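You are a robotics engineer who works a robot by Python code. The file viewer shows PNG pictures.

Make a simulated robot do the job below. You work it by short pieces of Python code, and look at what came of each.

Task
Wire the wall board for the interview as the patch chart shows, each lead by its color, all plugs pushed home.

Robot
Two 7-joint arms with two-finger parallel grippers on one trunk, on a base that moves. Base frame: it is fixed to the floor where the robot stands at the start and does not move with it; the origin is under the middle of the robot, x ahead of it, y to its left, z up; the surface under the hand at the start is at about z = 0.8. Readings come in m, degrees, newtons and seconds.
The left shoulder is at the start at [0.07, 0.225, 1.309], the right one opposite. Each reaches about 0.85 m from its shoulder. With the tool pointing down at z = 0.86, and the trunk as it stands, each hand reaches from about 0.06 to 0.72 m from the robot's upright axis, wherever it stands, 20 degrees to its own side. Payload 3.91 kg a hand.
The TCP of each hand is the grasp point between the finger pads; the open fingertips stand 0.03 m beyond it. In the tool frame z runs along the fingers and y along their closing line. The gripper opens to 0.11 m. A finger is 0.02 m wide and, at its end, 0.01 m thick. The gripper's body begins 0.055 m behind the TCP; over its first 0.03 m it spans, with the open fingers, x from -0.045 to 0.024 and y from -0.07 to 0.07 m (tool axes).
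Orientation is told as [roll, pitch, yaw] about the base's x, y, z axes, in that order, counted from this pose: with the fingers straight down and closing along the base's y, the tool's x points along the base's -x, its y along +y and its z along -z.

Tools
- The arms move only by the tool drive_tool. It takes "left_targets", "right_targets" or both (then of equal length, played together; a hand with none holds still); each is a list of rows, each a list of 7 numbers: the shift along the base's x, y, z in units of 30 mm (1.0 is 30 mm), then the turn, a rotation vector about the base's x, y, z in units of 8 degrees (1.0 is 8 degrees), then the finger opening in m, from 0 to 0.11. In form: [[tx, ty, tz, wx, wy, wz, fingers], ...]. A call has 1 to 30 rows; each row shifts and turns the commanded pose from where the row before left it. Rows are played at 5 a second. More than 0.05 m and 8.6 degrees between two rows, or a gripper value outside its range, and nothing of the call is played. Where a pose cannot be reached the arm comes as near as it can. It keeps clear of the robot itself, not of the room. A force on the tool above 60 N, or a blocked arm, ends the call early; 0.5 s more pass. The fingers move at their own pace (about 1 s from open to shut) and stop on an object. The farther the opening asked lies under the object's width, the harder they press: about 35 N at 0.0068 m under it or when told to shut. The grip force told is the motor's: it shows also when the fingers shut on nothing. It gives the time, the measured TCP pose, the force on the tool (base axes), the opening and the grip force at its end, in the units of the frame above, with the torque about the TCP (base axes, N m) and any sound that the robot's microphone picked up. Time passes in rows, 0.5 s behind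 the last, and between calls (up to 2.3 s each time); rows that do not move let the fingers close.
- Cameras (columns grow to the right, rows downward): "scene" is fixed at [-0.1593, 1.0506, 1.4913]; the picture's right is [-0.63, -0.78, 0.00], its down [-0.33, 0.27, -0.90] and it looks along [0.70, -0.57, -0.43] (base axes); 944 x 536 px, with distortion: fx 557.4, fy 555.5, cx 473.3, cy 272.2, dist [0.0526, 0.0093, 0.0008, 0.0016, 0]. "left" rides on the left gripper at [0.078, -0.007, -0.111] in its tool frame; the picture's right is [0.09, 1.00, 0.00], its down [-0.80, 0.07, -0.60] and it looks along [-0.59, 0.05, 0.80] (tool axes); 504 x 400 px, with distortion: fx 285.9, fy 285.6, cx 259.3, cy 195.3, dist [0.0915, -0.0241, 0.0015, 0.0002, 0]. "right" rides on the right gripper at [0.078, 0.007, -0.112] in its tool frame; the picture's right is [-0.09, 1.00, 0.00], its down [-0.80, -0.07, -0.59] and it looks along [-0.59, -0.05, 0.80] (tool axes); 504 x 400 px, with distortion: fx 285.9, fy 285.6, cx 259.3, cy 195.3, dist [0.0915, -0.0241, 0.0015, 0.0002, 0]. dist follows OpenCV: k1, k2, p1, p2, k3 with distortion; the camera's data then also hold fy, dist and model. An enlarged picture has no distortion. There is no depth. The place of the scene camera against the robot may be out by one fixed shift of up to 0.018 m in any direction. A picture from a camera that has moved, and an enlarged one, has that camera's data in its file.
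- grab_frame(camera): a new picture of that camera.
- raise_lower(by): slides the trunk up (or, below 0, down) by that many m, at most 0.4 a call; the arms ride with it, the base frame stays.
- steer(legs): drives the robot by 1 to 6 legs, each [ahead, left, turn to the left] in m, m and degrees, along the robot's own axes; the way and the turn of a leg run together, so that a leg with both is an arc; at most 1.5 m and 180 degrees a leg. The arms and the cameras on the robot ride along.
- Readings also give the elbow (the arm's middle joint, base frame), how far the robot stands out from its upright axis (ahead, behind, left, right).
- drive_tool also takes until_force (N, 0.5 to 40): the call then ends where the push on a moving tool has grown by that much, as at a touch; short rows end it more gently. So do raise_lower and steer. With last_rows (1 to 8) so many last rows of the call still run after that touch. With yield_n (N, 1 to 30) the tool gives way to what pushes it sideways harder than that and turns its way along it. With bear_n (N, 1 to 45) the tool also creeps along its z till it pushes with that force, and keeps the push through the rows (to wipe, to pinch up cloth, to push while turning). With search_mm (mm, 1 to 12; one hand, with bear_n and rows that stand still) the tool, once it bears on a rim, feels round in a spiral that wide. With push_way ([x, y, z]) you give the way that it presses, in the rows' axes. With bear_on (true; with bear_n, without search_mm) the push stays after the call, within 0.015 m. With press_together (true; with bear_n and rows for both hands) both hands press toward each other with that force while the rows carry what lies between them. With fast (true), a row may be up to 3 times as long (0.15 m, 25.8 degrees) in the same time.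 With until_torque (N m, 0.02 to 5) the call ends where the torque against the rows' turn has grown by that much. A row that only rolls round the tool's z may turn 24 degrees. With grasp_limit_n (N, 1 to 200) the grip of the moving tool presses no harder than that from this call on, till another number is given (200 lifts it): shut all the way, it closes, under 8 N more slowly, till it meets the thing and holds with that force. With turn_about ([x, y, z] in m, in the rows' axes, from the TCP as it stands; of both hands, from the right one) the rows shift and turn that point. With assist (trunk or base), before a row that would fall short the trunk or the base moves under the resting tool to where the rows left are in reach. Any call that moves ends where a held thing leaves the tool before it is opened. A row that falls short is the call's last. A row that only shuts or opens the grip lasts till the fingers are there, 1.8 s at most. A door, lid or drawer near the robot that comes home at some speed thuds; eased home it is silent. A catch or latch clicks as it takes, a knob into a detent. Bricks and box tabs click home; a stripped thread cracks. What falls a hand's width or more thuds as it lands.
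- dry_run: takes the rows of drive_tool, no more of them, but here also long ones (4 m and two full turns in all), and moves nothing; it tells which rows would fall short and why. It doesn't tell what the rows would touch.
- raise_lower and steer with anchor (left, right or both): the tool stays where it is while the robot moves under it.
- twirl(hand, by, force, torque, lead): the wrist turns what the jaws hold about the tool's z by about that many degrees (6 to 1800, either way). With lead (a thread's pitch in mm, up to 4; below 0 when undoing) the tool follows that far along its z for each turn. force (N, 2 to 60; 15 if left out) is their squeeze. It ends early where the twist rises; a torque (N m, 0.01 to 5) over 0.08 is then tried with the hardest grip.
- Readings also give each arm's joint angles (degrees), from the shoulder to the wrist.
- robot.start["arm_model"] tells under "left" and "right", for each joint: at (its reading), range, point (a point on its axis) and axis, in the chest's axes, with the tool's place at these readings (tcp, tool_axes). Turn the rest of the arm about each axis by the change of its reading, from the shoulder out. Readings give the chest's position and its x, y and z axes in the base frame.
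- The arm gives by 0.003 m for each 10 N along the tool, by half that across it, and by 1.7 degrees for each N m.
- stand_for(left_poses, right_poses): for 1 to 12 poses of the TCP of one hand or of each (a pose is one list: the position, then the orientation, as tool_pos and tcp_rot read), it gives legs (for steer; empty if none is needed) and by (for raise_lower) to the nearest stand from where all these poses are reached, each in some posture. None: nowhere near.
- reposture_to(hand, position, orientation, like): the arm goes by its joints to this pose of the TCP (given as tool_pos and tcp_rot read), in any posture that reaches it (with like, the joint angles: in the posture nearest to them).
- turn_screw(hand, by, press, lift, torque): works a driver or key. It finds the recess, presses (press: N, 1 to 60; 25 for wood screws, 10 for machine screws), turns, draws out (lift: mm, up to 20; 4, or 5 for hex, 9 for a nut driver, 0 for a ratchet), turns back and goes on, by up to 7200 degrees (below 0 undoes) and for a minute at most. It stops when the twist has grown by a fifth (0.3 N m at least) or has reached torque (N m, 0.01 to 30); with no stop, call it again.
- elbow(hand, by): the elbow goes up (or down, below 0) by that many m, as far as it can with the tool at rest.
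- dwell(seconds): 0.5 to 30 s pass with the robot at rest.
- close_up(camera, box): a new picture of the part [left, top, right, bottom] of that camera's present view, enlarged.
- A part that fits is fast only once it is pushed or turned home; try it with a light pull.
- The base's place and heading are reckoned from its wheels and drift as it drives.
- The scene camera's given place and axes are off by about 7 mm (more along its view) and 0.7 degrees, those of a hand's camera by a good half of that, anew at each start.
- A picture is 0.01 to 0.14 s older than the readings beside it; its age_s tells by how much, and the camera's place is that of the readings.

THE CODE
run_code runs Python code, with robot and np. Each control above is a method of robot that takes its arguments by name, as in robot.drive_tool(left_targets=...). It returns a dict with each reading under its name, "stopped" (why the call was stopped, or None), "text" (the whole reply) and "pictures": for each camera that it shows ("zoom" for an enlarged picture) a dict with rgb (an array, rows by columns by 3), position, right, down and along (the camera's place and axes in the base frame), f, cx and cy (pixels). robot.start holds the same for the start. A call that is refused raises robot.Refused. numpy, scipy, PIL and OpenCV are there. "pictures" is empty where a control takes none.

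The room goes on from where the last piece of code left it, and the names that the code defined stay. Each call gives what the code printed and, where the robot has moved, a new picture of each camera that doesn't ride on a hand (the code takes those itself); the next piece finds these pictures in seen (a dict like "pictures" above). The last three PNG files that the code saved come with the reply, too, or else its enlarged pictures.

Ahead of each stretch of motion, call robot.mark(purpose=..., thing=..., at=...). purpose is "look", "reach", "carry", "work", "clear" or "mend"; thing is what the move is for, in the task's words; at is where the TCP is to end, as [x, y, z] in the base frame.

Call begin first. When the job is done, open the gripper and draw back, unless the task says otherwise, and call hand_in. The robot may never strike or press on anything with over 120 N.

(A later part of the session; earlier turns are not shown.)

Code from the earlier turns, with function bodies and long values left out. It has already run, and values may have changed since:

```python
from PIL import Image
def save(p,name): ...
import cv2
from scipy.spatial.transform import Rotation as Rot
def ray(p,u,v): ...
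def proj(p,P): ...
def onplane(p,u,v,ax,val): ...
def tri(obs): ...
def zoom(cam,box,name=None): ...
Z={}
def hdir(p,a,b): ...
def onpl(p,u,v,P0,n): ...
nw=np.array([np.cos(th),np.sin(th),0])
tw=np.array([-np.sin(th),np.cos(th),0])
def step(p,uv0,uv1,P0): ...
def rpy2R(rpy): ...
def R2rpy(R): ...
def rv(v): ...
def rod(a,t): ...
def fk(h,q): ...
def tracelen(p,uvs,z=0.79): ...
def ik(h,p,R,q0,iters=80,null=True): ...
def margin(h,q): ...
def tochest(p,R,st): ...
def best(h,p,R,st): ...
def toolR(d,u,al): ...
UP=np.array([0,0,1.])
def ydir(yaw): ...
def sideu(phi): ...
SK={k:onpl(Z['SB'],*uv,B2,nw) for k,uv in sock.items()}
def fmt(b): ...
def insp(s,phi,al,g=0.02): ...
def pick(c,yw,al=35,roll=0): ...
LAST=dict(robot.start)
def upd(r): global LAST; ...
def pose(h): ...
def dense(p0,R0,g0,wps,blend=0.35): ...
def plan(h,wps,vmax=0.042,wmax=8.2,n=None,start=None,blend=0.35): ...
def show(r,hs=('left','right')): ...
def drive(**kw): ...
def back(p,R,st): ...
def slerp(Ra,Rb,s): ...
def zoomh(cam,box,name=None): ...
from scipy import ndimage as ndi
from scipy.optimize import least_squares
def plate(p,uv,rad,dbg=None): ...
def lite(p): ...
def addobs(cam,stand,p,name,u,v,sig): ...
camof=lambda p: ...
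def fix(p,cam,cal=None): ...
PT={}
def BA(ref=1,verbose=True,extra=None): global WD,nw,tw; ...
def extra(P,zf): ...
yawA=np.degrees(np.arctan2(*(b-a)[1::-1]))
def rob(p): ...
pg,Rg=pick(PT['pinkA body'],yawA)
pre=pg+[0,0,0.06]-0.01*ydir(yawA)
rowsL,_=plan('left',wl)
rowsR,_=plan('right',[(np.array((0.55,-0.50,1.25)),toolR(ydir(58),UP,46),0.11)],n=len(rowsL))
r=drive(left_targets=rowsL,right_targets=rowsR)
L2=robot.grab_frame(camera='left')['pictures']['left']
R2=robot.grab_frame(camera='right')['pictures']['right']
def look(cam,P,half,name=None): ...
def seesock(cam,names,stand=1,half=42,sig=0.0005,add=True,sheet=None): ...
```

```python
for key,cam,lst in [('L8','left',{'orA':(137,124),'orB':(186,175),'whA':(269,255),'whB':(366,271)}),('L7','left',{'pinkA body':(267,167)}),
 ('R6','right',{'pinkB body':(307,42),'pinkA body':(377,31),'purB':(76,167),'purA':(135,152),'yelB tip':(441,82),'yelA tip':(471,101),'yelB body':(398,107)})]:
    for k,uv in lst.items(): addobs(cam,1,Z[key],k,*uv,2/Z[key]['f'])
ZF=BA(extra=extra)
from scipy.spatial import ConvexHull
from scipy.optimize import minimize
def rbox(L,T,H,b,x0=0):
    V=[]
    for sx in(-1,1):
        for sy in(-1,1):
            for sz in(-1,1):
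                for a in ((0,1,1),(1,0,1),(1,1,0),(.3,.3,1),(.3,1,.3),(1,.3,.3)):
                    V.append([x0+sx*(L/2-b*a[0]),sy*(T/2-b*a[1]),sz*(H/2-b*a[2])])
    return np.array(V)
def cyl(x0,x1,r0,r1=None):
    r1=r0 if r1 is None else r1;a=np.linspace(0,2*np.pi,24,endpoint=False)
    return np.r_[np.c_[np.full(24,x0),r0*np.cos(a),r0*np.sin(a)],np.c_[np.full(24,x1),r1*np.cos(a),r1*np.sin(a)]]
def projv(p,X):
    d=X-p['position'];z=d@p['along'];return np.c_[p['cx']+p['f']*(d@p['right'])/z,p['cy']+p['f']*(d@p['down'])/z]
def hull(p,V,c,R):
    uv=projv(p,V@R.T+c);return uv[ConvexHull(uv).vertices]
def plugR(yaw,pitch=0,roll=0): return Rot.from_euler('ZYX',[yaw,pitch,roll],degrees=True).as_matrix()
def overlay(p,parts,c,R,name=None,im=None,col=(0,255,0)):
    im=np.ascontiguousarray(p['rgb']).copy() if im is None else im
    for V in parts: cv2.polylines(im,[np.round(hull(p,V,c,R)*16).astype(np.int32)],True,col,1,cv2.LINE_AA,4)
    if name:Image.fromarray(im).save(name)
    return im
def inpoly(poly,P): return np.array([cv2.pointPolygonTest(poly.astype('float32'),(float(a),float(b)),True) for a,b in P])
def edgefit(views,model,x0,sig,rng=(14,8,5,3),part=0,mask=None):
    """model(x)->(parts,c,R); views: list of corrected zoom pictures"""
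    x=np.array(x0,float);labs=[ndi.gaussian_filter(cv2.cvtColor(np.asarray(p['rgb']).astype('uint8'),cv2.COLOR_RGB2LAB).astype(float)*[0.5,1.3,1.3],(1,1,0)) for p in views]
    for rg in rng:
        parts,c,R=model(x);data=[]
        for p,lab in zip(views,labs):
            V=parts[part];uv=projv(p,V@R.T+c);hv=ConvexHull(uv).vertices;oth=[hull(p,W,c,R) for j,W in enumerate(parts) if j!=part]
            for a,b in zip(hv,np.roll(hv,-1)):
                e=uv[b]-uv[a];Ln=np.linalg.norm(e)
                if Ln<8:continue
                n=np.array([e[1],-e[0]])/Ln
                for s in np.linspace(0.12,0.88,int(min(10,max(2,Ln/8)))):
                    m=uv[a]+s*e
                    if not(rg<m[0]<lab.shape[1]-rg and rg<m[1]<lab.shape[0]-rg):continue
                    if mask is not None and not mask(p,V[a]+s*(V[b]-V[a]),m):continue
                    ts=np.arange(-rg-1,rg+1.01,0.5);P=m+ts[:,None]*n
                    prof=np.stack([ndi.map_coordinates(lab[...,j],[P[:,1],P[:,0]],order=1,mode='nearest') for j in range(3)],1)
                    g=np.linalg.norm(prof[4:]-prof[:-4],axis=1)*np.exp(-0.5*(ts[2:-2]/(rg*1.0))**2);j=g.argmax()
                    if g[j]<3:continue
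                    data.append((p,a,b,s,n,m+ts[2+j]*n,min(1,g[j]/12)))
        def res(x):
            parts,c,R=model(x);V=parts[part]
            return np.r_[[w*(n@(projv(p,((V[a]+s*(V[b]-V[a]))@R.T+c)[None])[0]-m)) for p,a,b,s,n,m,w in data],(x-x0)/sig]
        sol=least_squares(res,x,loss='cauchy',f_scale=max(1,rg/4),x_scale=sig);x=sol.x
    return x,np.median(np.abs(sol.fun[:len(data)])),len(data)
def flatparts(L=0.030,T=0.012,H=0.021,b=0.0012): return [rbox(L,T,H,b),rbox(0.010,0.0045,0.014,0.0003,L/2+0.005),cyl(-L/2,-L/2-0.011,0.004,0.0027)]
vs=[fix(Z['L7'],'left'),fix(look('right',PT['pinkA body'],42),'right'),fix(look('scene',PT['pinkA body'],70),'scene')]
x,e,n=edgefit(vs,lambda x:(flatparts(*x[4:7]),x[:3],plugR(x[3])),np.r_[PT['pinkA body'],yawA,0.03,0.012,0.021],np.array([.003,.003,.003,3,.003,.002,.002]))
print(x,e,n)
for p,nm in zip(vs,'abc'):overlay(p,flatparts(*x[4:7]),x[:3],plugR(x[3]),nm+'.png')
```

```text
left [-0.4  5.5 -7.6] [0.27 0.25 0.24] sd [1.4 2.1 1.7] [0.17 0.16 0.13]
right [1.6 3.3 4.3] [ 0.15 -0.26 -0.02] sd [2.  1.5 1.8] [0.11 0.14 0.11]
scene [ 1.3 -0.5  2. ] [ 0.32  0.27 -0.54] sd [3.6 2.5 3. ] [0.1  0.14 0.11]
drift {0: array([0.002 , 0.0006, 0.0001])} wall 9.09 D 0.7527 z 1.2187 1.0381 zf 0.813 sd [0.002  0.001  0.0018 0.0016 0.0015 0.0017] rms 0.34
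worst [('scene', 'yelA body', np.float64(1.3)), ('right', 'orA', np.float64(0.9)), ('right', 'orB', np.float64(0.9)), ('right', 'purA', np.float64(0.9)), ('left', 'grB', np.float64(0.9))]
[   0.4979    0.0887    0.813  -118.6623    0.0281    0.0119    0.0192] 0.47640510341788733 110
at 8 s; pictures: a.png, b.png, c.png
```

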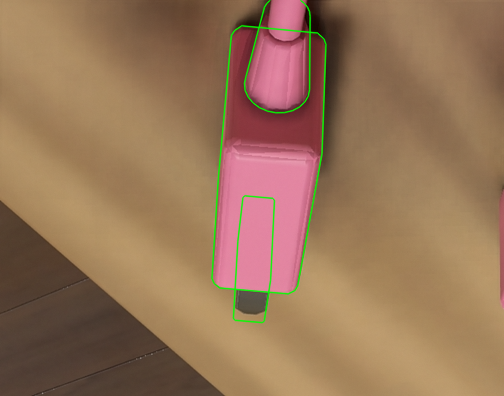

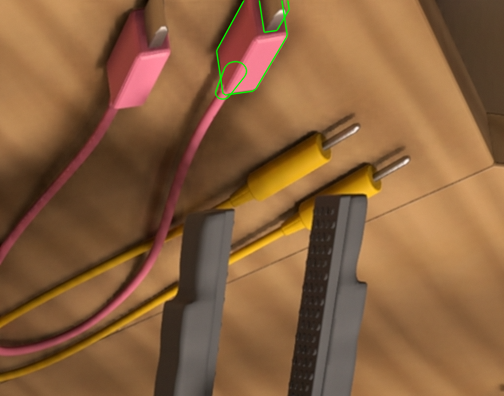

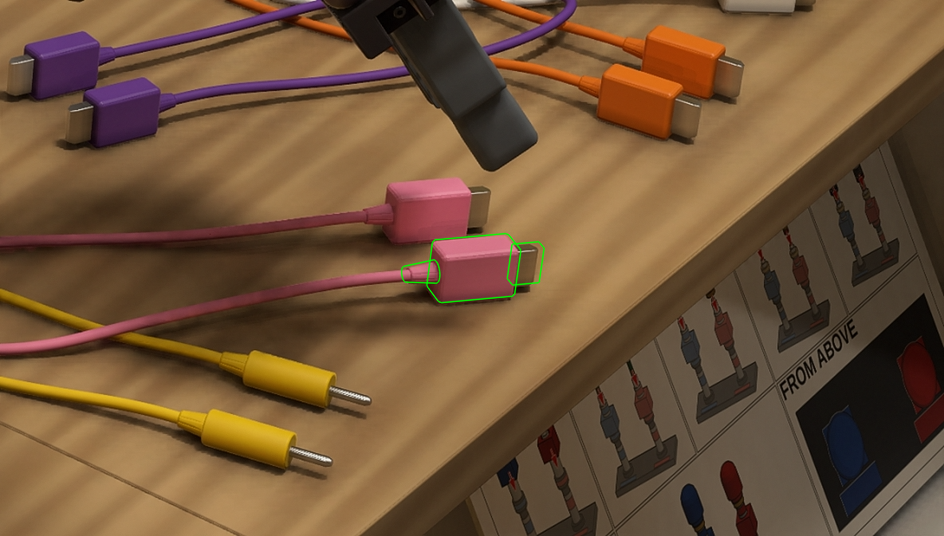

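```python
def fingerparts(w): return [rbox(0.02,0.01,0.035,0.0005)+[0,s*(w/2+0.005),0.0125] for s in(-1,1)]
tp,tR=pose('left');w=LAST['left_grip_width']
p=zoomh('left',[190,115,340,235])
im=overlay(fix(p,'left'),fingerparts(w),tp,tR);overlay(p,fingerparts(w),tp,tR,'a.png',im,(255,0,0))
p=look('right',tp+tR[:,2]*0.015,42);overlay(fix(p,'right'),fingerparts(w),tp,tR,'b.png')
p=look('scene',tp+tR[:,2]*0.015,70);overlay(fix(p,'scene'),fingerparts(w),tp,tR,'c.png');
```

```text
at 8 s; pictures: a.png, b.png, c.png
```

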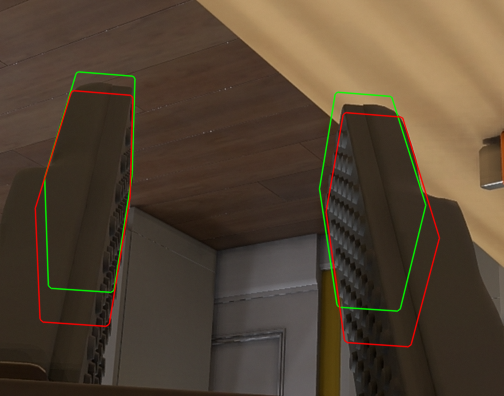

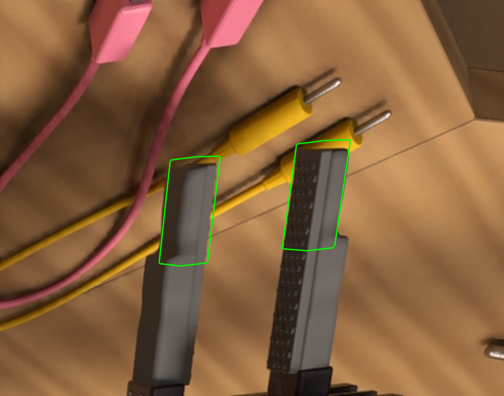

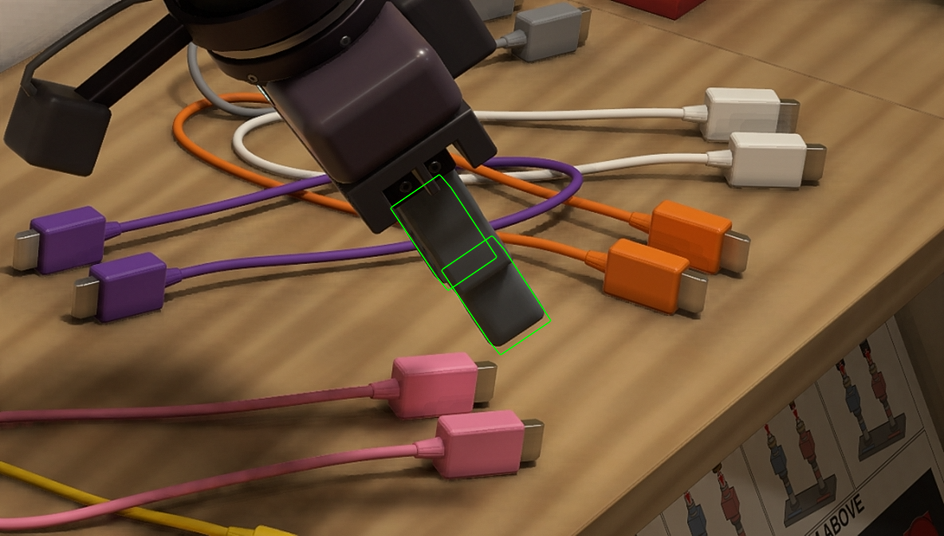

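```python
FL=flatparts(0.0281,0.0119,0.0192);FL[1]=rbox(0.0085,0.0045,0.014,0.0003,0.01405+0.00425)
cA,yA=x[:3].copy(),x[3]
def grasp(h,pg,Rg,opening,thing,up=0.012):
    robot.mark(purpose='reach',thing=thing,at=[float(a) for a in pg])
    rows,_=plan(h,[(pg+[0,0,up],Rg,opening),(pg,Rg,opening)],vmax=0.016,wmax=4)
    rows+=[[0,0,0,0,0,0,opening],[0,0,0,0,0,0,0.0]]
    r=drive(**{h+'_targets':rows});show(r,(h,));print('target',pg,R2rpy(Rg));return r
pg,Rg=pick(cA-0.0005*ydir(yA),yA)
r=grasp('left',pg,Rg,0.034,'pink lead, first plug')
p=look('left',cA,42);overlay(fix(p,'left'),FL,cA,plugR(yA),'a.png')
p=look('scene',cA,70);overlay(fix(p,'scene'),FL,cA,plugR(yA),'b.png');
```

```text
stopped: None t 10.5
left [0.5048, 0.1027, 0.8325] [0.3, -34.9, -118.6] F [-0.6, 0.9, -0.9] M [0.04, -0.02, 0.03] w 0.0108 35.0 q [53.5, 54.9, -83.4, 76.7, -70.7, 19.7, -16.0] el [0.3267, 0.2855, 1.2007]
  >> left joints allow a turn about the tool's z of: [180.0, -190.0]
target [0.5053 0.1022 0.8343] [   0.      -35.     -118.6623]
at 11 s; pictures: scene, a.png, b.png
```

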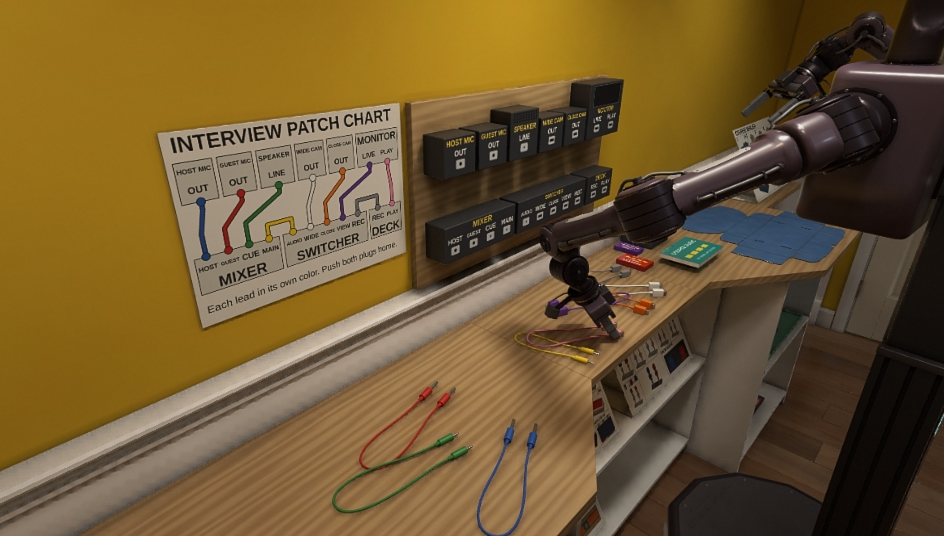

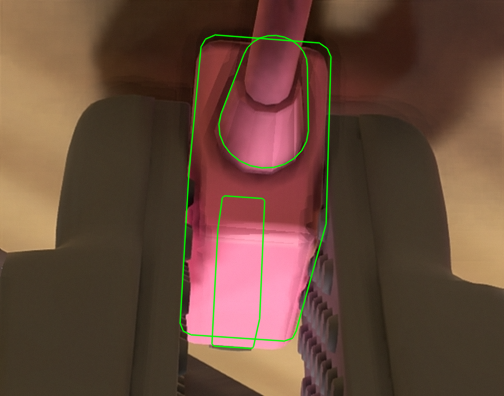

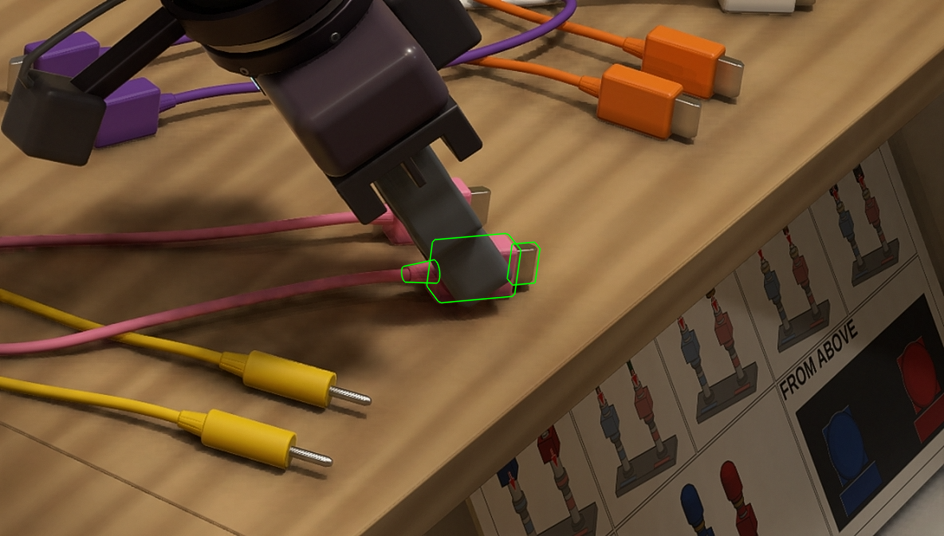

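```python
def W(P): P=np.asarray(P);return np.stack([P@nw,P@tw,P[...,2]],-1)
f3=fix(Z['S3'],'scene')
A=onpl(f3,362,197,SK['HOST'],nw);B=onpl(f3,276,163,A,tw);print('box',W(A),W(B))
C=onpl(f3,238,314,B,nw);D=onpl(f3,215,303,C,tw);print('board',W(C),W(D))
E=onpl(f3,100,360,D,nw);print('rail top at wall',W(E));print('rail front',W(onplane(f3,100,425,2,E[2])),W(onplane(f3,100,440,2,E[2]-0.005)))
print('counter back',W(onplane(f3,460,452,2,0.803)))
f4=fix(Z['L4'],'left');print('rail front from above',[W(onplane(f4,200,v,2,E[2]-dz)) for v,dz in((110,0),(97,0.005),(86,0.01))])
HP=np.array([[x,y,z] for x in(-.045,.024) for y in(-.03,.03) for z in(-.062,-.11)]+[[x,y,z] for x in(-.02,.024) for y in(-.07,.07) for z in(-.055,-.10)]+[[.086+a,b-.007,-.12+c] for a in(-.022,.022) for b in(-.02,.02) for c in(-.022,.022)]+[[.042*np.cos(a),.042*np.sin(a),z] for a in np.arange(8)*np.pi/4 for z in(-.13,-.19,-.23)])
def roomclear(P):
    n,t,z=W(P).T
    def box(n0,t0,t1,z0,z1): 
        d=np.stack([n0-n,np.maximum(t0-t,t-t1),np.maximum(z0-z,z-z1)]);return np.where((d<0).all(0),d.max(0),np.linalg.norm(np.maximum(d,0),axis=0))
    return dict(counter=(z-0.803).min(),boxes=min(box(WD,-.36,.315,1.012,1.09).min(),box(WD,-.36,.315,1.19,1.33).min()),rail=box(0.785,-9,9,0.88,0.95).min(),wall=(0.81-n).min())
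def check(h,poses,q0=None):
    out={}
    cp=np.array(LAST['chest position']);CA=np.array(LAST['chest axes']).T;q=np.radians(LAST[h+'_joint angles']) if q0 is None else q0;qs=[]
    for i,(p,R) in enumerate(poses):
        q,e=ik(h,CA.T@(p-cp),CA.T@R,q,12,null=False);qs.append(q)
        _,_,J,_=fk(h,q);J=J@CA.T+cp
        fa=np.array([J[3]+(J[4]-J[3])*s for s in np.linspace(0,1,6)]);fa=np.vstack([fa+nw*0.045,fa-UP*0.045,fa+UP*0.045])
        for nm,P in(('hand',HP@R.T+p),('arm',fa)):
            for k,v in roomclear(P).items():
                if v<out.get((nm,k),(9,0))[0]:out[(nm,k)]=(round(float(v),3),i)
    print('clear',{k:v for k,v in out.items() if v[0]<0.06},'q end',np.degrees(q).round())
    return q
HELD={}
def sethold(h,c,R):
    tp,tR=pose(h);HELD[h]=(tR.T@(c-tp),tR.T@R)
def tcpfor(h,c,R):
    ct,Rt=HELD[h];tR=R@Rt.T;return c-tR@ct,tR
sethold('left',cA,plugR(yA));print(HELD)
def sockR(phi): u=sideu(phi);return np.c_[nw,np.cross(u,nw),u]
def atsock(h,k,gap,phi=90,nose=0.02255): return tcpfor(h,SK[k]-nw*(gap+nose),sockR(phi))
p0,R0_=pose('left');p1,R1_=atsock('left','DPLAY',0.085);p2,R2_=atsock('left','DPLAY',0.02)
rows,poses=plan('left',[(p0+[0,0,0.08],R0_,0),(p1,R1_,0),(p2,R2_,0)]);print(len(rows));check('left',poses);print(robot.dry_run(left_targets=rows)['text'])
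```

```text
box [0.7527 0.3139 1.0158] [0.8105 0.3139 1.0158]
board [0.8105 0.3417 0.945 ] [0.8269 0.3417 0.9453]
rail top at wall [0.8269 0.4143 0.942 ]
rail front [0.7794 0.4542 0.942 ] [0.776  0.4574 0.937 ]
counter back [0.8072 0.1853 0.803 ]
rail front from above [array([0.789 , 0.2255, 0.942 ]), array([0.7853, 0.2259, 0.937 ]), array([0.7827, 0.2265, 0.932 ])]
{'left': (array([-0.0017,  0.0005,  0.0249]), array([[-0.8202, -0.0009, -0.5721],
       [-0.0041,  1.    ,  0.0043],
       [ 0.5721,  0.0059, -0.8201]]))}
22
clear {('hand', 'boxes'): (0.057, 21)} q end [ 15.  12. -26.  88. -26.   1. 108.]
every row is in reach
at 11 s; pictures: scene
```

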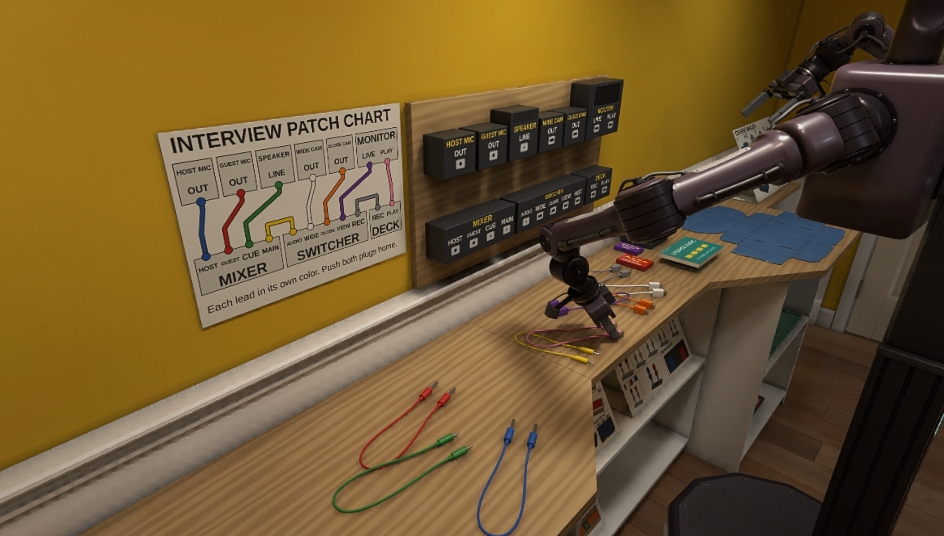

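```python
import inspect
def roomclear(P):
    n,t,z=W(P).T
    def box(n0,t0,t1,z0,z1): 
        d=np.stack([n0-n,np.maximum(t0-t,t-t1),np.maximum(z0-z,z-z1)]);return np.where((d<0).all(0),d.max(0),np.linalg.norm(np.maximum(d,0),axis=0))
    return dict(counter=(z-0.803).min(),boxes=min(box(WD,-.36,.315,1.012,1.09).min(),box(WD,-.36,.315,1.19,1.33).min()),rail=box(0.777,-9,9,0.88,0.945).min(),wall=(0.807-n).min())
p1,R1_=atsock('left','DPLAY',0.09);p2,R2_=atsock('left','DPLAY',0.04)
rows,poses=plan('left',[(p0+[0,0,0.08],R0_,0),(p1,R1_,0),(p2,R2_,0)])
robot.mark(purpose='carry',thing='pink lead to DECK PLAY',at=[float(a) for a in atsock('left','DPLAY',-0.0085)[0]])
r=drive(left_targets=rows);show(r,('left',));print(p2,R2rpy(R2_))
def heldpose(h):
    tp,tR=pose(h);ct,Rt=HELD[h];return tp+tR@ct,tR@Rt
def sockpoly(k,w,hh): return np.array([SK[k]+tw*a*w/2+UP*b*hh/2 for a,b in((-1,-1),(1,-1),(1,1),(-1,1))])
def viewins(h,k,parts,cam=None,half=55,name='a.png'):
    c,R=heldpose(h);cam=cam or h
    p=look(cam,(c+SK[k])/2,half);f=fix(p,cam);im=overlay(f,parts,c,R)
    overlay(f,[sockpoly(k,0.025,0.0184),sockpoly(k,0.0145,0.005)],np.zeros(3),np.eye(3),name,im,(255,0,0));return p
VL=viewins('left','DPLAY',FL);VR=viewins('left','DPLAY',FL,'right',42,'b.png')
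```

```text
stopped: None t 15.5
left [0.7152, -0.1938, 1.0391] [-89.7, -0.4, 43.7] F [-0.4, -0.4, 0.1] M [0.01, -0.01, -0.01] w 0.0108 34.9 q [14.4, 18.1, -32.9, 93.4, -18.5, 1.8, 113.0] el [0.2743, 0.1318, 1.0349]
  >> left joints allow a turn about the tool's z of: [350.0, -80.0]
[ 0.7139 -0.1929  1.0387] [-89.6644   0.0511  43.9925]
at 17 s; pictures: scene, a.png, b.png
```

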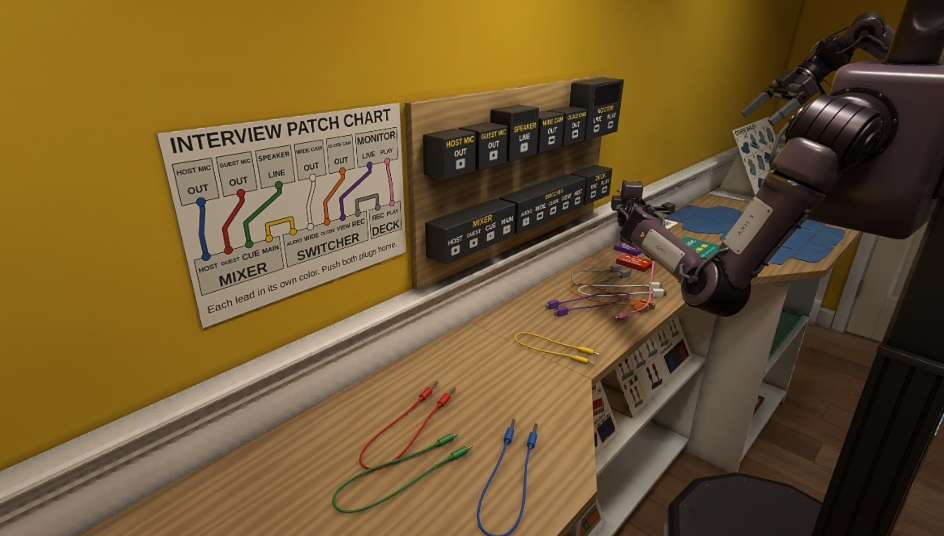

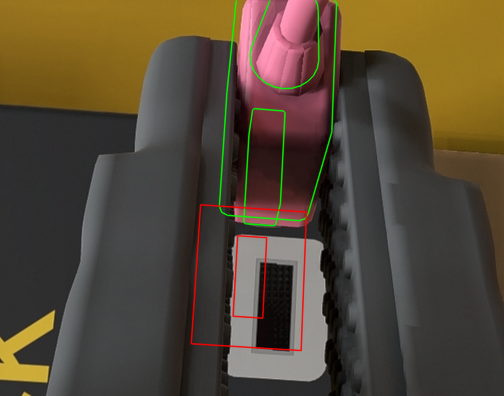

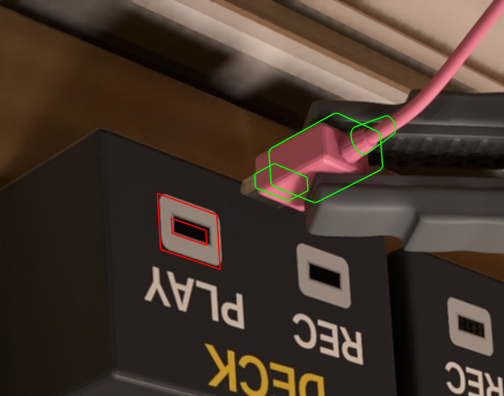

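```python
c,R=heldpose('left')
pl=look('left',c+nw*0.012,48);fl=fix(pl,'left');pr=look('right',(c+SK['DPLAY'])/2,35);fr=fix(pr,'right')
x1,e,n=edgefit([fl],lambda x:(FL,c+x[:3],rv(np.radians(x[3:]))@R),np.zeros(6),np.array([.0005]*3+[.4]*3),rng=(14,8,5));print(x1,e,n)
overlay(fl,FL,c+x1[:3],rv(np.radians(x1[3:]))@R,'a.png')
save(pr,'b.png')
zoom('scene',[590,270,680,335],'c.png');
```

```text
[ 0.0009  0.0009 -0.0006  0.6226  0.3084  0.1635] 0.489212072943606 60
at 17 s; pictures: a.png, b.png, c.png
```

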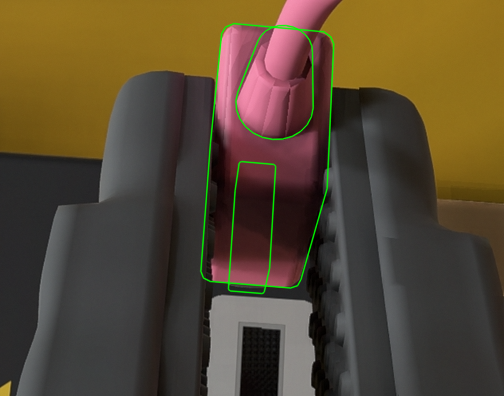

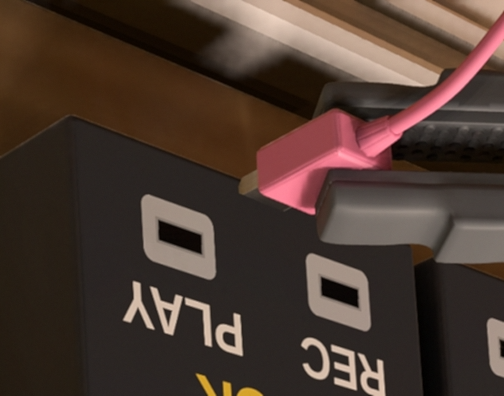

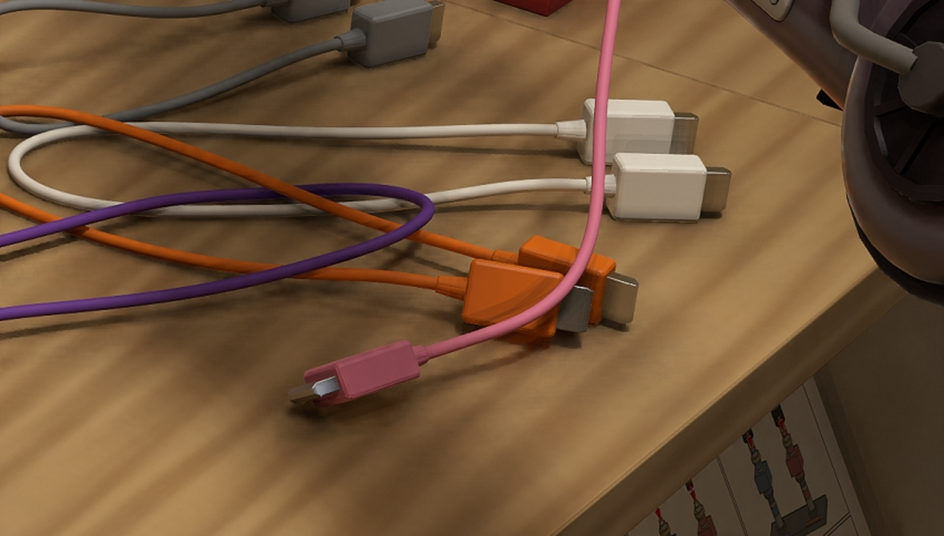

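```python
def rectify(f,k,half=0.02,res=0.0001):
    a=np.arange(-half,half+1e-9,res);T,Zz=np.meshgrid(-a,-a)   # as seen from the front
    X=SK[k]+T[...,None]*tw+Zz[...,None]*UP;uv=projv(f,X.reshape(-1,3)).reshape(len(a),len(a),2).astype('float32')
    return cv2.remap(np.asarray(f['rgb']).astype('uint8'),uv[...,0],uv[...,1],cv2.INTER_LINEAR),a
def findsock(h,k,name=None,round_=False,guess=(0,0)):
    p=look(h,SK[k]+tw*guess[0]+UP*guess[1],38);f=fix(p,h);im,a=rectify(f,k,0.026);g=ndi.gaussian_filter(im.astype(float).mean(2),1.5);N=len(a)
    hi=np.percentile(g,95);b=g>(hi+np.percentile(g,40))/2
    dark=ndi.binary_opening(~b,iterations=3);lab,n=ndi.label(dark);bst=None
    for i in range(1,n+1):
        ys,xs=np.nonzero(lab==i)
        if xs.min()==0 or ys.min()==0 or xs.max()==N-1 or ys.max()==N-1 or len(xs)<500 or len(xs)>14000:continue
        d=np.hypot(-a[int(xs.mean())]-guess[0],-a[int(ys.mean())]-guess[1])
        if bst is None or d<bst[0]:bst=(d,xs,ys)
    out=None
    if bst:
        _,xs,ys=bst;cx,cy=xs.mean(),ys.mean()
        row=g[int(cy)-12:int(cy)+13].mean(0);gr=np.gradient(row)
        l0=max(int(cx)-145,0);l=l0+gr[l0:int(cx)-105].argmax();r_=int(cx)+105+gr[int(cx)+105:int(cx)+145].argmin()
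        t=lambda x:-(a[0]+x*0.0001)
        print('hole t,z mm',round(t(cx)*1e3,2),round(t(cy)*1e3,2),'size',np.ptp(xs)/10,np.ptp(ys)/10,'plate edges t',round(t(l)*1e3,2),round(t(r_)*1e3,2),'mid',round(t((l+r_)/2)*1e3,2),'len',(r_-l)/10)
        out=dict(p=p,f=f,hole=SK[k]+tw*t(cx)+UP*t(cy),mid=SK[k]+tw*t((l+r_)/2)+UP*t(cy),len=(r_-l)/1e4)
        im=im.copy();cv2.circle(im,(int(cx),int(cy)),2,(255,0,0),-1)
        for x_ in(l,r_):cv2.line(im,(int(x_),int(cy)-20),(int(x_),int(cy)+20),(0,255,0))
    if name:Image.fromarray(im).save(name)
    return out
sL=findsock('left','DPLAY','a.png',guess=(0.005,-0.004));sR=findsock('right','DPLAY','b.png')
c1,R1h=c+x1[:3],rv(np.radians(x1[3:]))@R
def vis(p,V,m): return not(m[0]>312 and m[1]>160)
x2,e,n=edgefit([fr],lambda x:(FL,c1+x[:3],R1h),np.array([0.003,-0.002,0.002]),np.array([.003]*3),rng=(10,6,4),mask=vis);print(x2,e,n)
overlay(fr,FL,c1+x2,R1h,'c.png');
```

```text
hole t,z mm 5.13 -4.52 size 15.6 5.8 plate edges t 17.8 -7.5 mid 5.15 len 25.3
hole t,z mm 1.3 -1.0 size 15.8 6.0 plate edges t 13.7 -11.9 mid 0.9 len 25.6
[ 0.0033 -0.0021  0.0023] 0.2850863091940177 28
at 17 s; pictures: a.png, b.png, c.png
```

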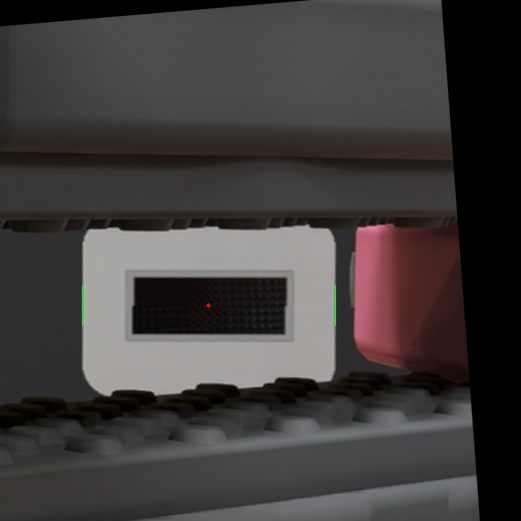

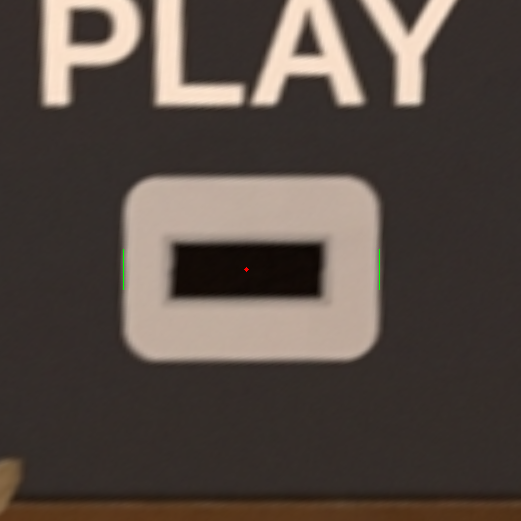

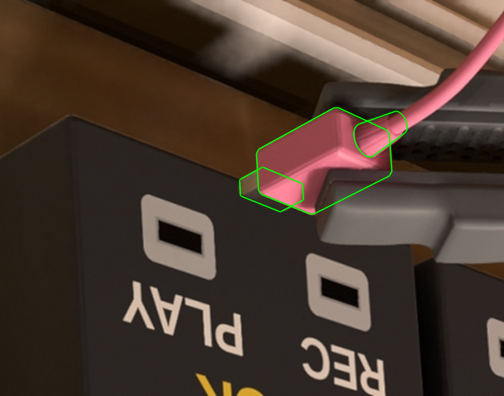

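```python
def unit(v): return v/np.linalg.norm(v)
rl=unit(sL['mid']-sL['f']['position']);rr=unit(c1+x2-fr['position'])
a=c1-sL['mid'];b=c1+x2-sR['mid']
sol,res_,_,_=np.linalg.lstsq(np.c_[-rl,-rr],b-a,rcond=None);print(sol,np.sqrt(res_))
print('rel by left',W(a-sol[0]*rl),'by right',W(b+sol[1]*rr),'left alone',W(a))
print('axis',W(R1h[:,0]),'wide',W(R1h[:,2]))
print(LAST['chest position'],LAST['chest axes'],LAST['robot x, y, heading'],LAST['right_tool_pos'],LAST['right_tcp_rot'])
```

```text
[-0.0011 -0.003 ] [0.0001]
rel by left [-0.0594 -0.0059  0.0042] by right [-0.0594 -0.0059  0.0043] left alone [-0.0605 -0.0056  0.0043]
axis [ 1.     -0.0023  0.0032] wide [0.0023 0.9999 0.0156]
[0.1401, -0.1909, 1.3083] [[0.9977, 0.0676, -0.0023], [-0.0676, 0.9977, 0.0017], [0.0025, -0.0015, 1.0]] [0.1384, -0.1872, 3.9] [0.5461, -0.5035, 1.2507] [0.2, -46.2, 58.0]
at 17 s; pictures: none, as the robot has not moved
```

```python
tp,tR=pose('left')
HELD['left']=(tR.T@(c1-tp),toolR(np.array([1.,0,0]),UP,34.9).T)
Sk=sL['mid']+sol[0]*rl
pt,Rt=tcpfor('left',Sk-nw*(0.02255+0.003),sockR(90));pm=pt-nw*0.008
rows,_=plan('left',[(pm,Rt,0),(pt,Rt,0)],vmax=0.012)
robot.mark(purpose='carry',thing='pink lead to DECK PLAY',at=[float(a) for a in pt+nw*0.0115])
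r=drive(left_targets=rows);show(r,('left',));print(pt,R2rpy(Rt))
c,R=heldpose('left');print('rel',W(c-Sk))
look('right',SK['DPLAY'],35,'a.png');look('left',SK['DPLAY'],50,'b.png');
```

```text
stopped: None t 18.9
left [0.7477, -0.1813, 1.0335] [-90.2, 0.4, 44.5] F [0.3, 1.0, -0.8] M [-0.02, -0.02, -0.02] w 0.0108 34.6 q [18.7, 16.5, -31.8, 86.1, -20.0, 4.9, 113.7] el [0.2934, 0.1193, 1.0359]
  >> left joints allow a turn about the tool's z of: [350.0, -80.0]
[ 0.7476 -0.1827  1.0348] [-90.      -0.      43.9925]
rel [-0.0251  0.0015 -0.0012]
at 19 s; pictures: scene, a.png, b.png
```

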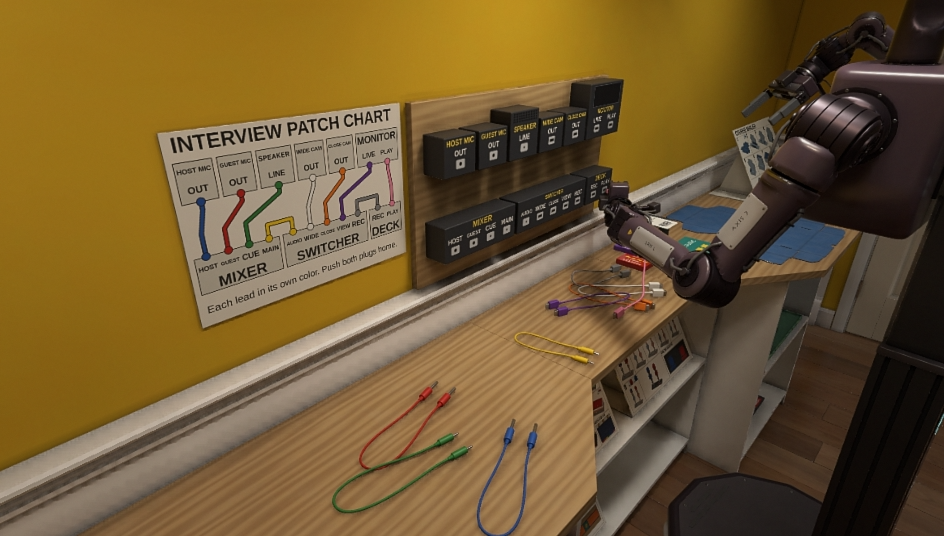

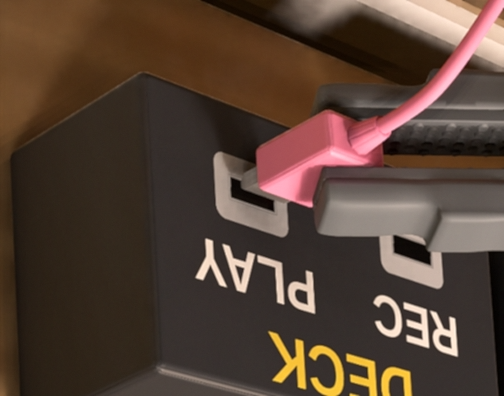

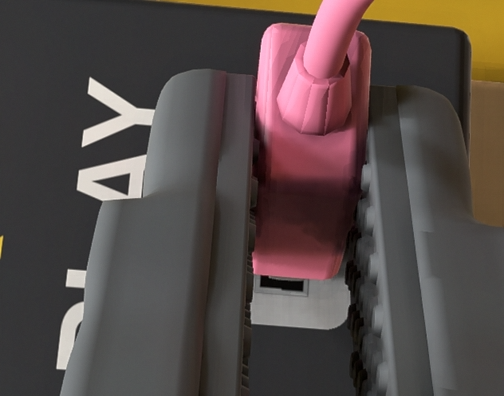

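```python
def ovl(h,cam,k,Sk,parts,half,name,dc=np.zeros(3)):
    c,R=heldpose(h);p=look(cam,Sk,half);f=fix(p,cam);im=overlay(f,parts,c+dc,R);d=Sk-SK[k]
    overlay(f,[sockpoly(k,0.0253,0.0184)+d,sockpoly(k,0.0156,0.0058)+d],np.zeros(3),np.eye(3),name,im,(255,0,0));return f
f=ovl('left','left','DPLAY',Sk,FL,35,'a.png')
f2=ovl('left','right','DPLAY',sR['mid'],FL,25,'b.png',dc=sR['mid']-Sk)
```

```text
at 19 s; pictures: a.png, b.png
```

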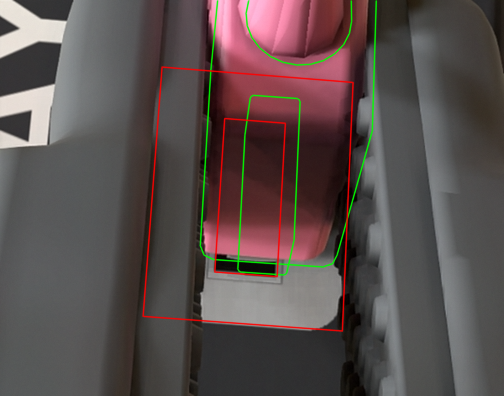

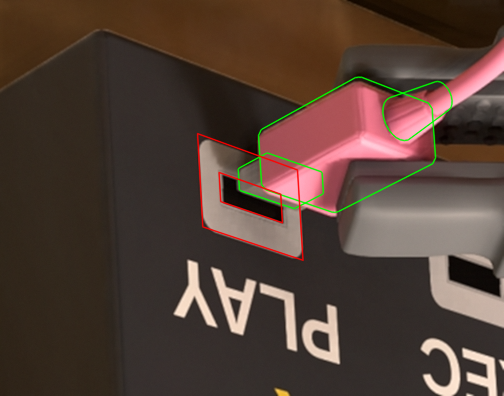

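```python
def row(dp,g=0.0): return [*[float(a) for a in np.array(dp)/0.03],0,0,0,g]
robot.mark(purpose='work',thing='push pink plug home in DECK PLAY',at=[float(a) for a in pt+nw*0.0115])
rows=[row(nw*0.001-tw*0.0012+UP*0.0012)]+[row(nw*0.0015)]*11
r=drive(left_targets=rows,until_force=18);show(r,('left',))
c,R=heldpose('left');print('rel',W(c-Sk),'F',W(np.array(r['left_contact_force'])))
look('right',SK['DPLAY'],30,'a.png');look('left',SK['DPLAY'],50,'b.png');
```

```text
stopped: None t 21.8
left [0.7595, -0.1781, 1.0344] [-90.0, 0.4, 44.0] F [-13.4, 4.6, -0.8] M [0.05, 0.02, -0.07] w 0.0108 35.2 q [21.3, 15.5, -31.8, 82.6, -21.3, 5.8, 113.9] el [0.3067, 0.119, 1.0434]
  >> left joints allow a turn about the tool's z of: [360.0, -80.0] | heard: snap
rel [-0.0131  0.0026 -0.0004] F [-12.5047   6.6598  -0.8   ]
at 22 s; pictures: scene, a.png, b.png
```

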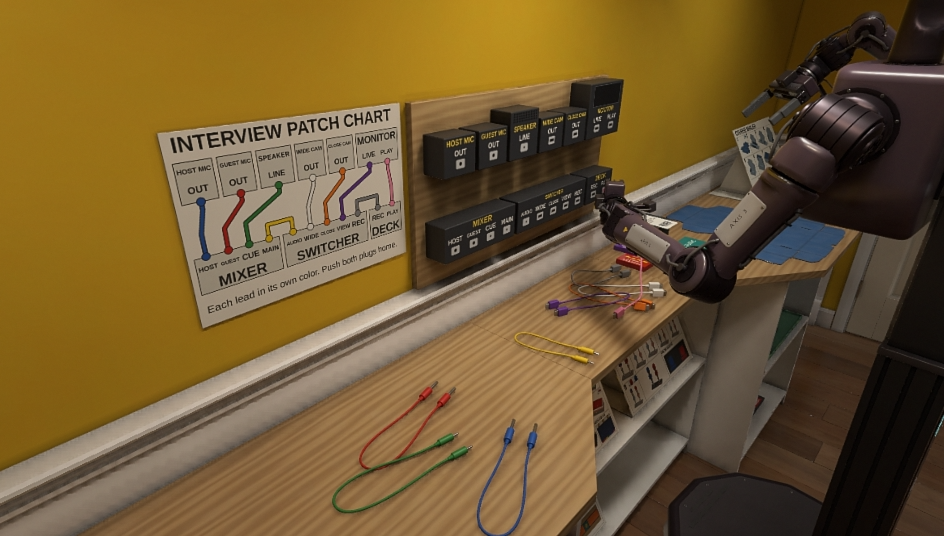

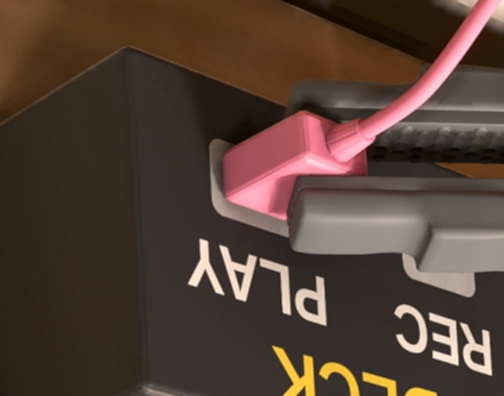

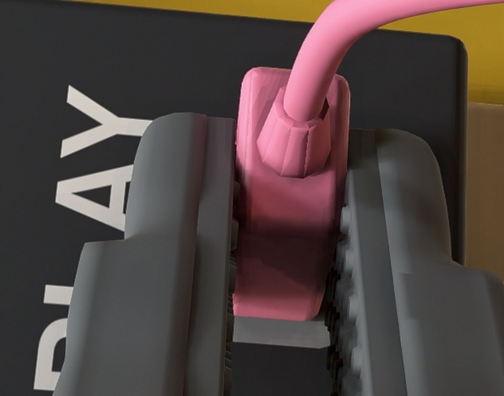

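```python
robot.mark(purpose='work',thing='light pull on pink plug in DECK PLAY',at=[float(a) for a in pose('left')[0]])
r=drive(left_targets=[row(-nw*0.003+tw*0.001),row(-nw*0.003+tw*0.0008),row([0,0,0]),row([0,0,0])]);show(r,('left',))
c,R=heldpose('left');print('rel',W(c-Sk),'F',W(np.array(r['left_contact_force'])))
look('right',SK['DPLAY'],30,'a.png');zs=zoomh('scene',[585,275,675,335],'b.png');zr=zoomh('right',[280,0,420,110],'c.png')
```

```text
stopped: None t 22.6
left [0.7594, -0.1783, 1.0344] [-90.0, 0.5, 44.5] F [0.4, 0.3, -2.3] M [0.03, 0.06, -0.04] w 0.0108 34.9 q [21.1, 16.6, -32.9, 83.9, -19.7, 5.6, 114.9] el [0.3055, 0.1213, 1.0436]
  >> left joints allow a turn about the tool's z of: [360.0, -80.0]
rel [-0.0131  0.0026 -0.0004] F [ 0.4424  0.233  -2.3   ]
at 23 s; pictures: scene, a.png, b.png, c.png
```

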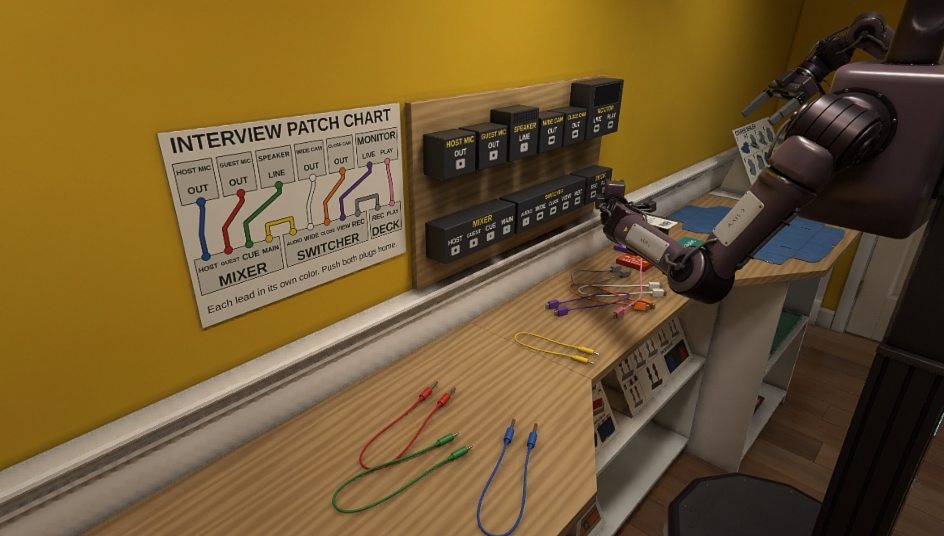

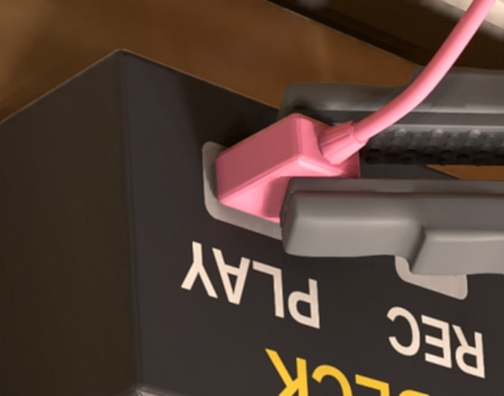

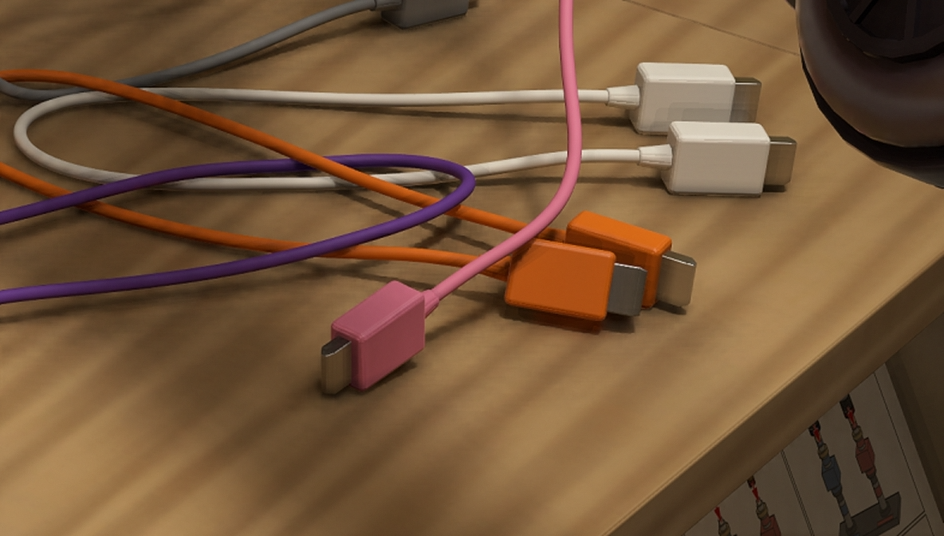

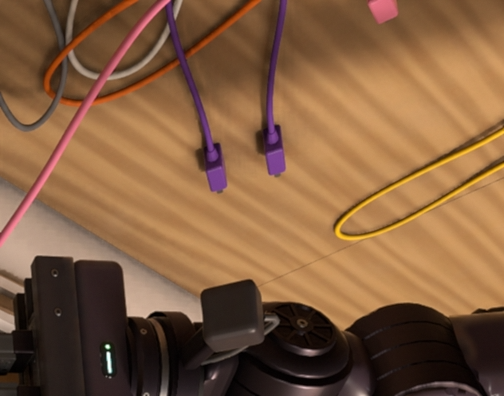

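```python
fs=fix(zs,'scene');c0=onplane(fs,379,335,2,0.813);a=onplane(fs,330,368,2,0.813);b=onplane(fs,435,298,2,0.813);y0=np.degrees(np.arctan2(*(a-b)[1::-1]));print(c0,y0)
xb,e,n=edgefit([fs],lambda x:(FL,x[:3],plugR(*x[3:])),np.r_[c0,y0,0,0],np.array([.003,.003,.0003,5,2,4]));print(xb,e,n);overlay(fs,FL,xb[:3],plugR(*xb[3:]),'a.png')
def stnow(): c=LAST['chest position'];return (c[0],c[1],LAST['robot x, y, heading'][2],c[2])
for al in (20,25,30,35):
  for dz in(0,-0.06,0.06):
    s=stnow();s=(*s[:3],s[3]+dz)
    print(al,dz,'L',fmt(best('left',*pick(xb[:3],xb[3],al),s)),'R',fmt(best('right',*pick(xb[:3],xb[3],al),s)))
```

```text
[ 0.5573 -0.0044  0.813 ] 97.3228121320846
[ 0.5576 -0.0041  0.813  90.8163  9.5996 -0.0467] 0.09639101694841512 30
20 0 L  12 [9, 16, -39, 94, 9, -103, 114] R  22 [55, -1, -85, 63, -58, -22, 52]
20 -0.06 L   3 [10, 16, -36, 102, 6, -112, 114] R  23 [67, 1, -93, 73, -61, -14, 68]
20 0.06 L  21 [10, 14, -41, 83, 14, -93, 112] R  18 [47, -5, -81, 51, -52, -24, 38]
25 0 L  10 [14, 18, -47, 91, 13, -105, 116] R  26 [54, 3, -85, 67, -53, -19, 51]
25 -0.06 L   1 [15, 19, -43, 100, 8, -114, 117] R  26 [64, 5, -89, 76, -57, -15, 64]
25 0.06 L  19 [14, 15, -49, 80, 20, -96, 112] R  22 [47, -1, -83, 55, -47, -20, 38]
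30 0 L   7 [19, 19, -54, 88, 16, -107, 117] R  29 [51, 7, -84, 70, -49, -18, 47]
30 -0.06 L    --  R  30 [60, 9, -86, 79, -53, -16, 59]
30 0.06 L  16 [18, 15, -57, 76, 24, -98, 113] R  25 [45, 3, -82, 57, -43, -16, 35]
35 0 L   5 [23, 18, -61, 85, 19, -110, 119] R  32 [49, 10, -82, 72, -45, -15, 43]
35 -0.06 L    --  R  34 [56, 13, -84, 81, -49, -15, 54]
35 0.06 L  14 [22, 14, -63, 73, 24, -101, 116] R  28 [43, 5, -82, 59, -40, -12, 33]
at 23 s; pictures: a.png
```

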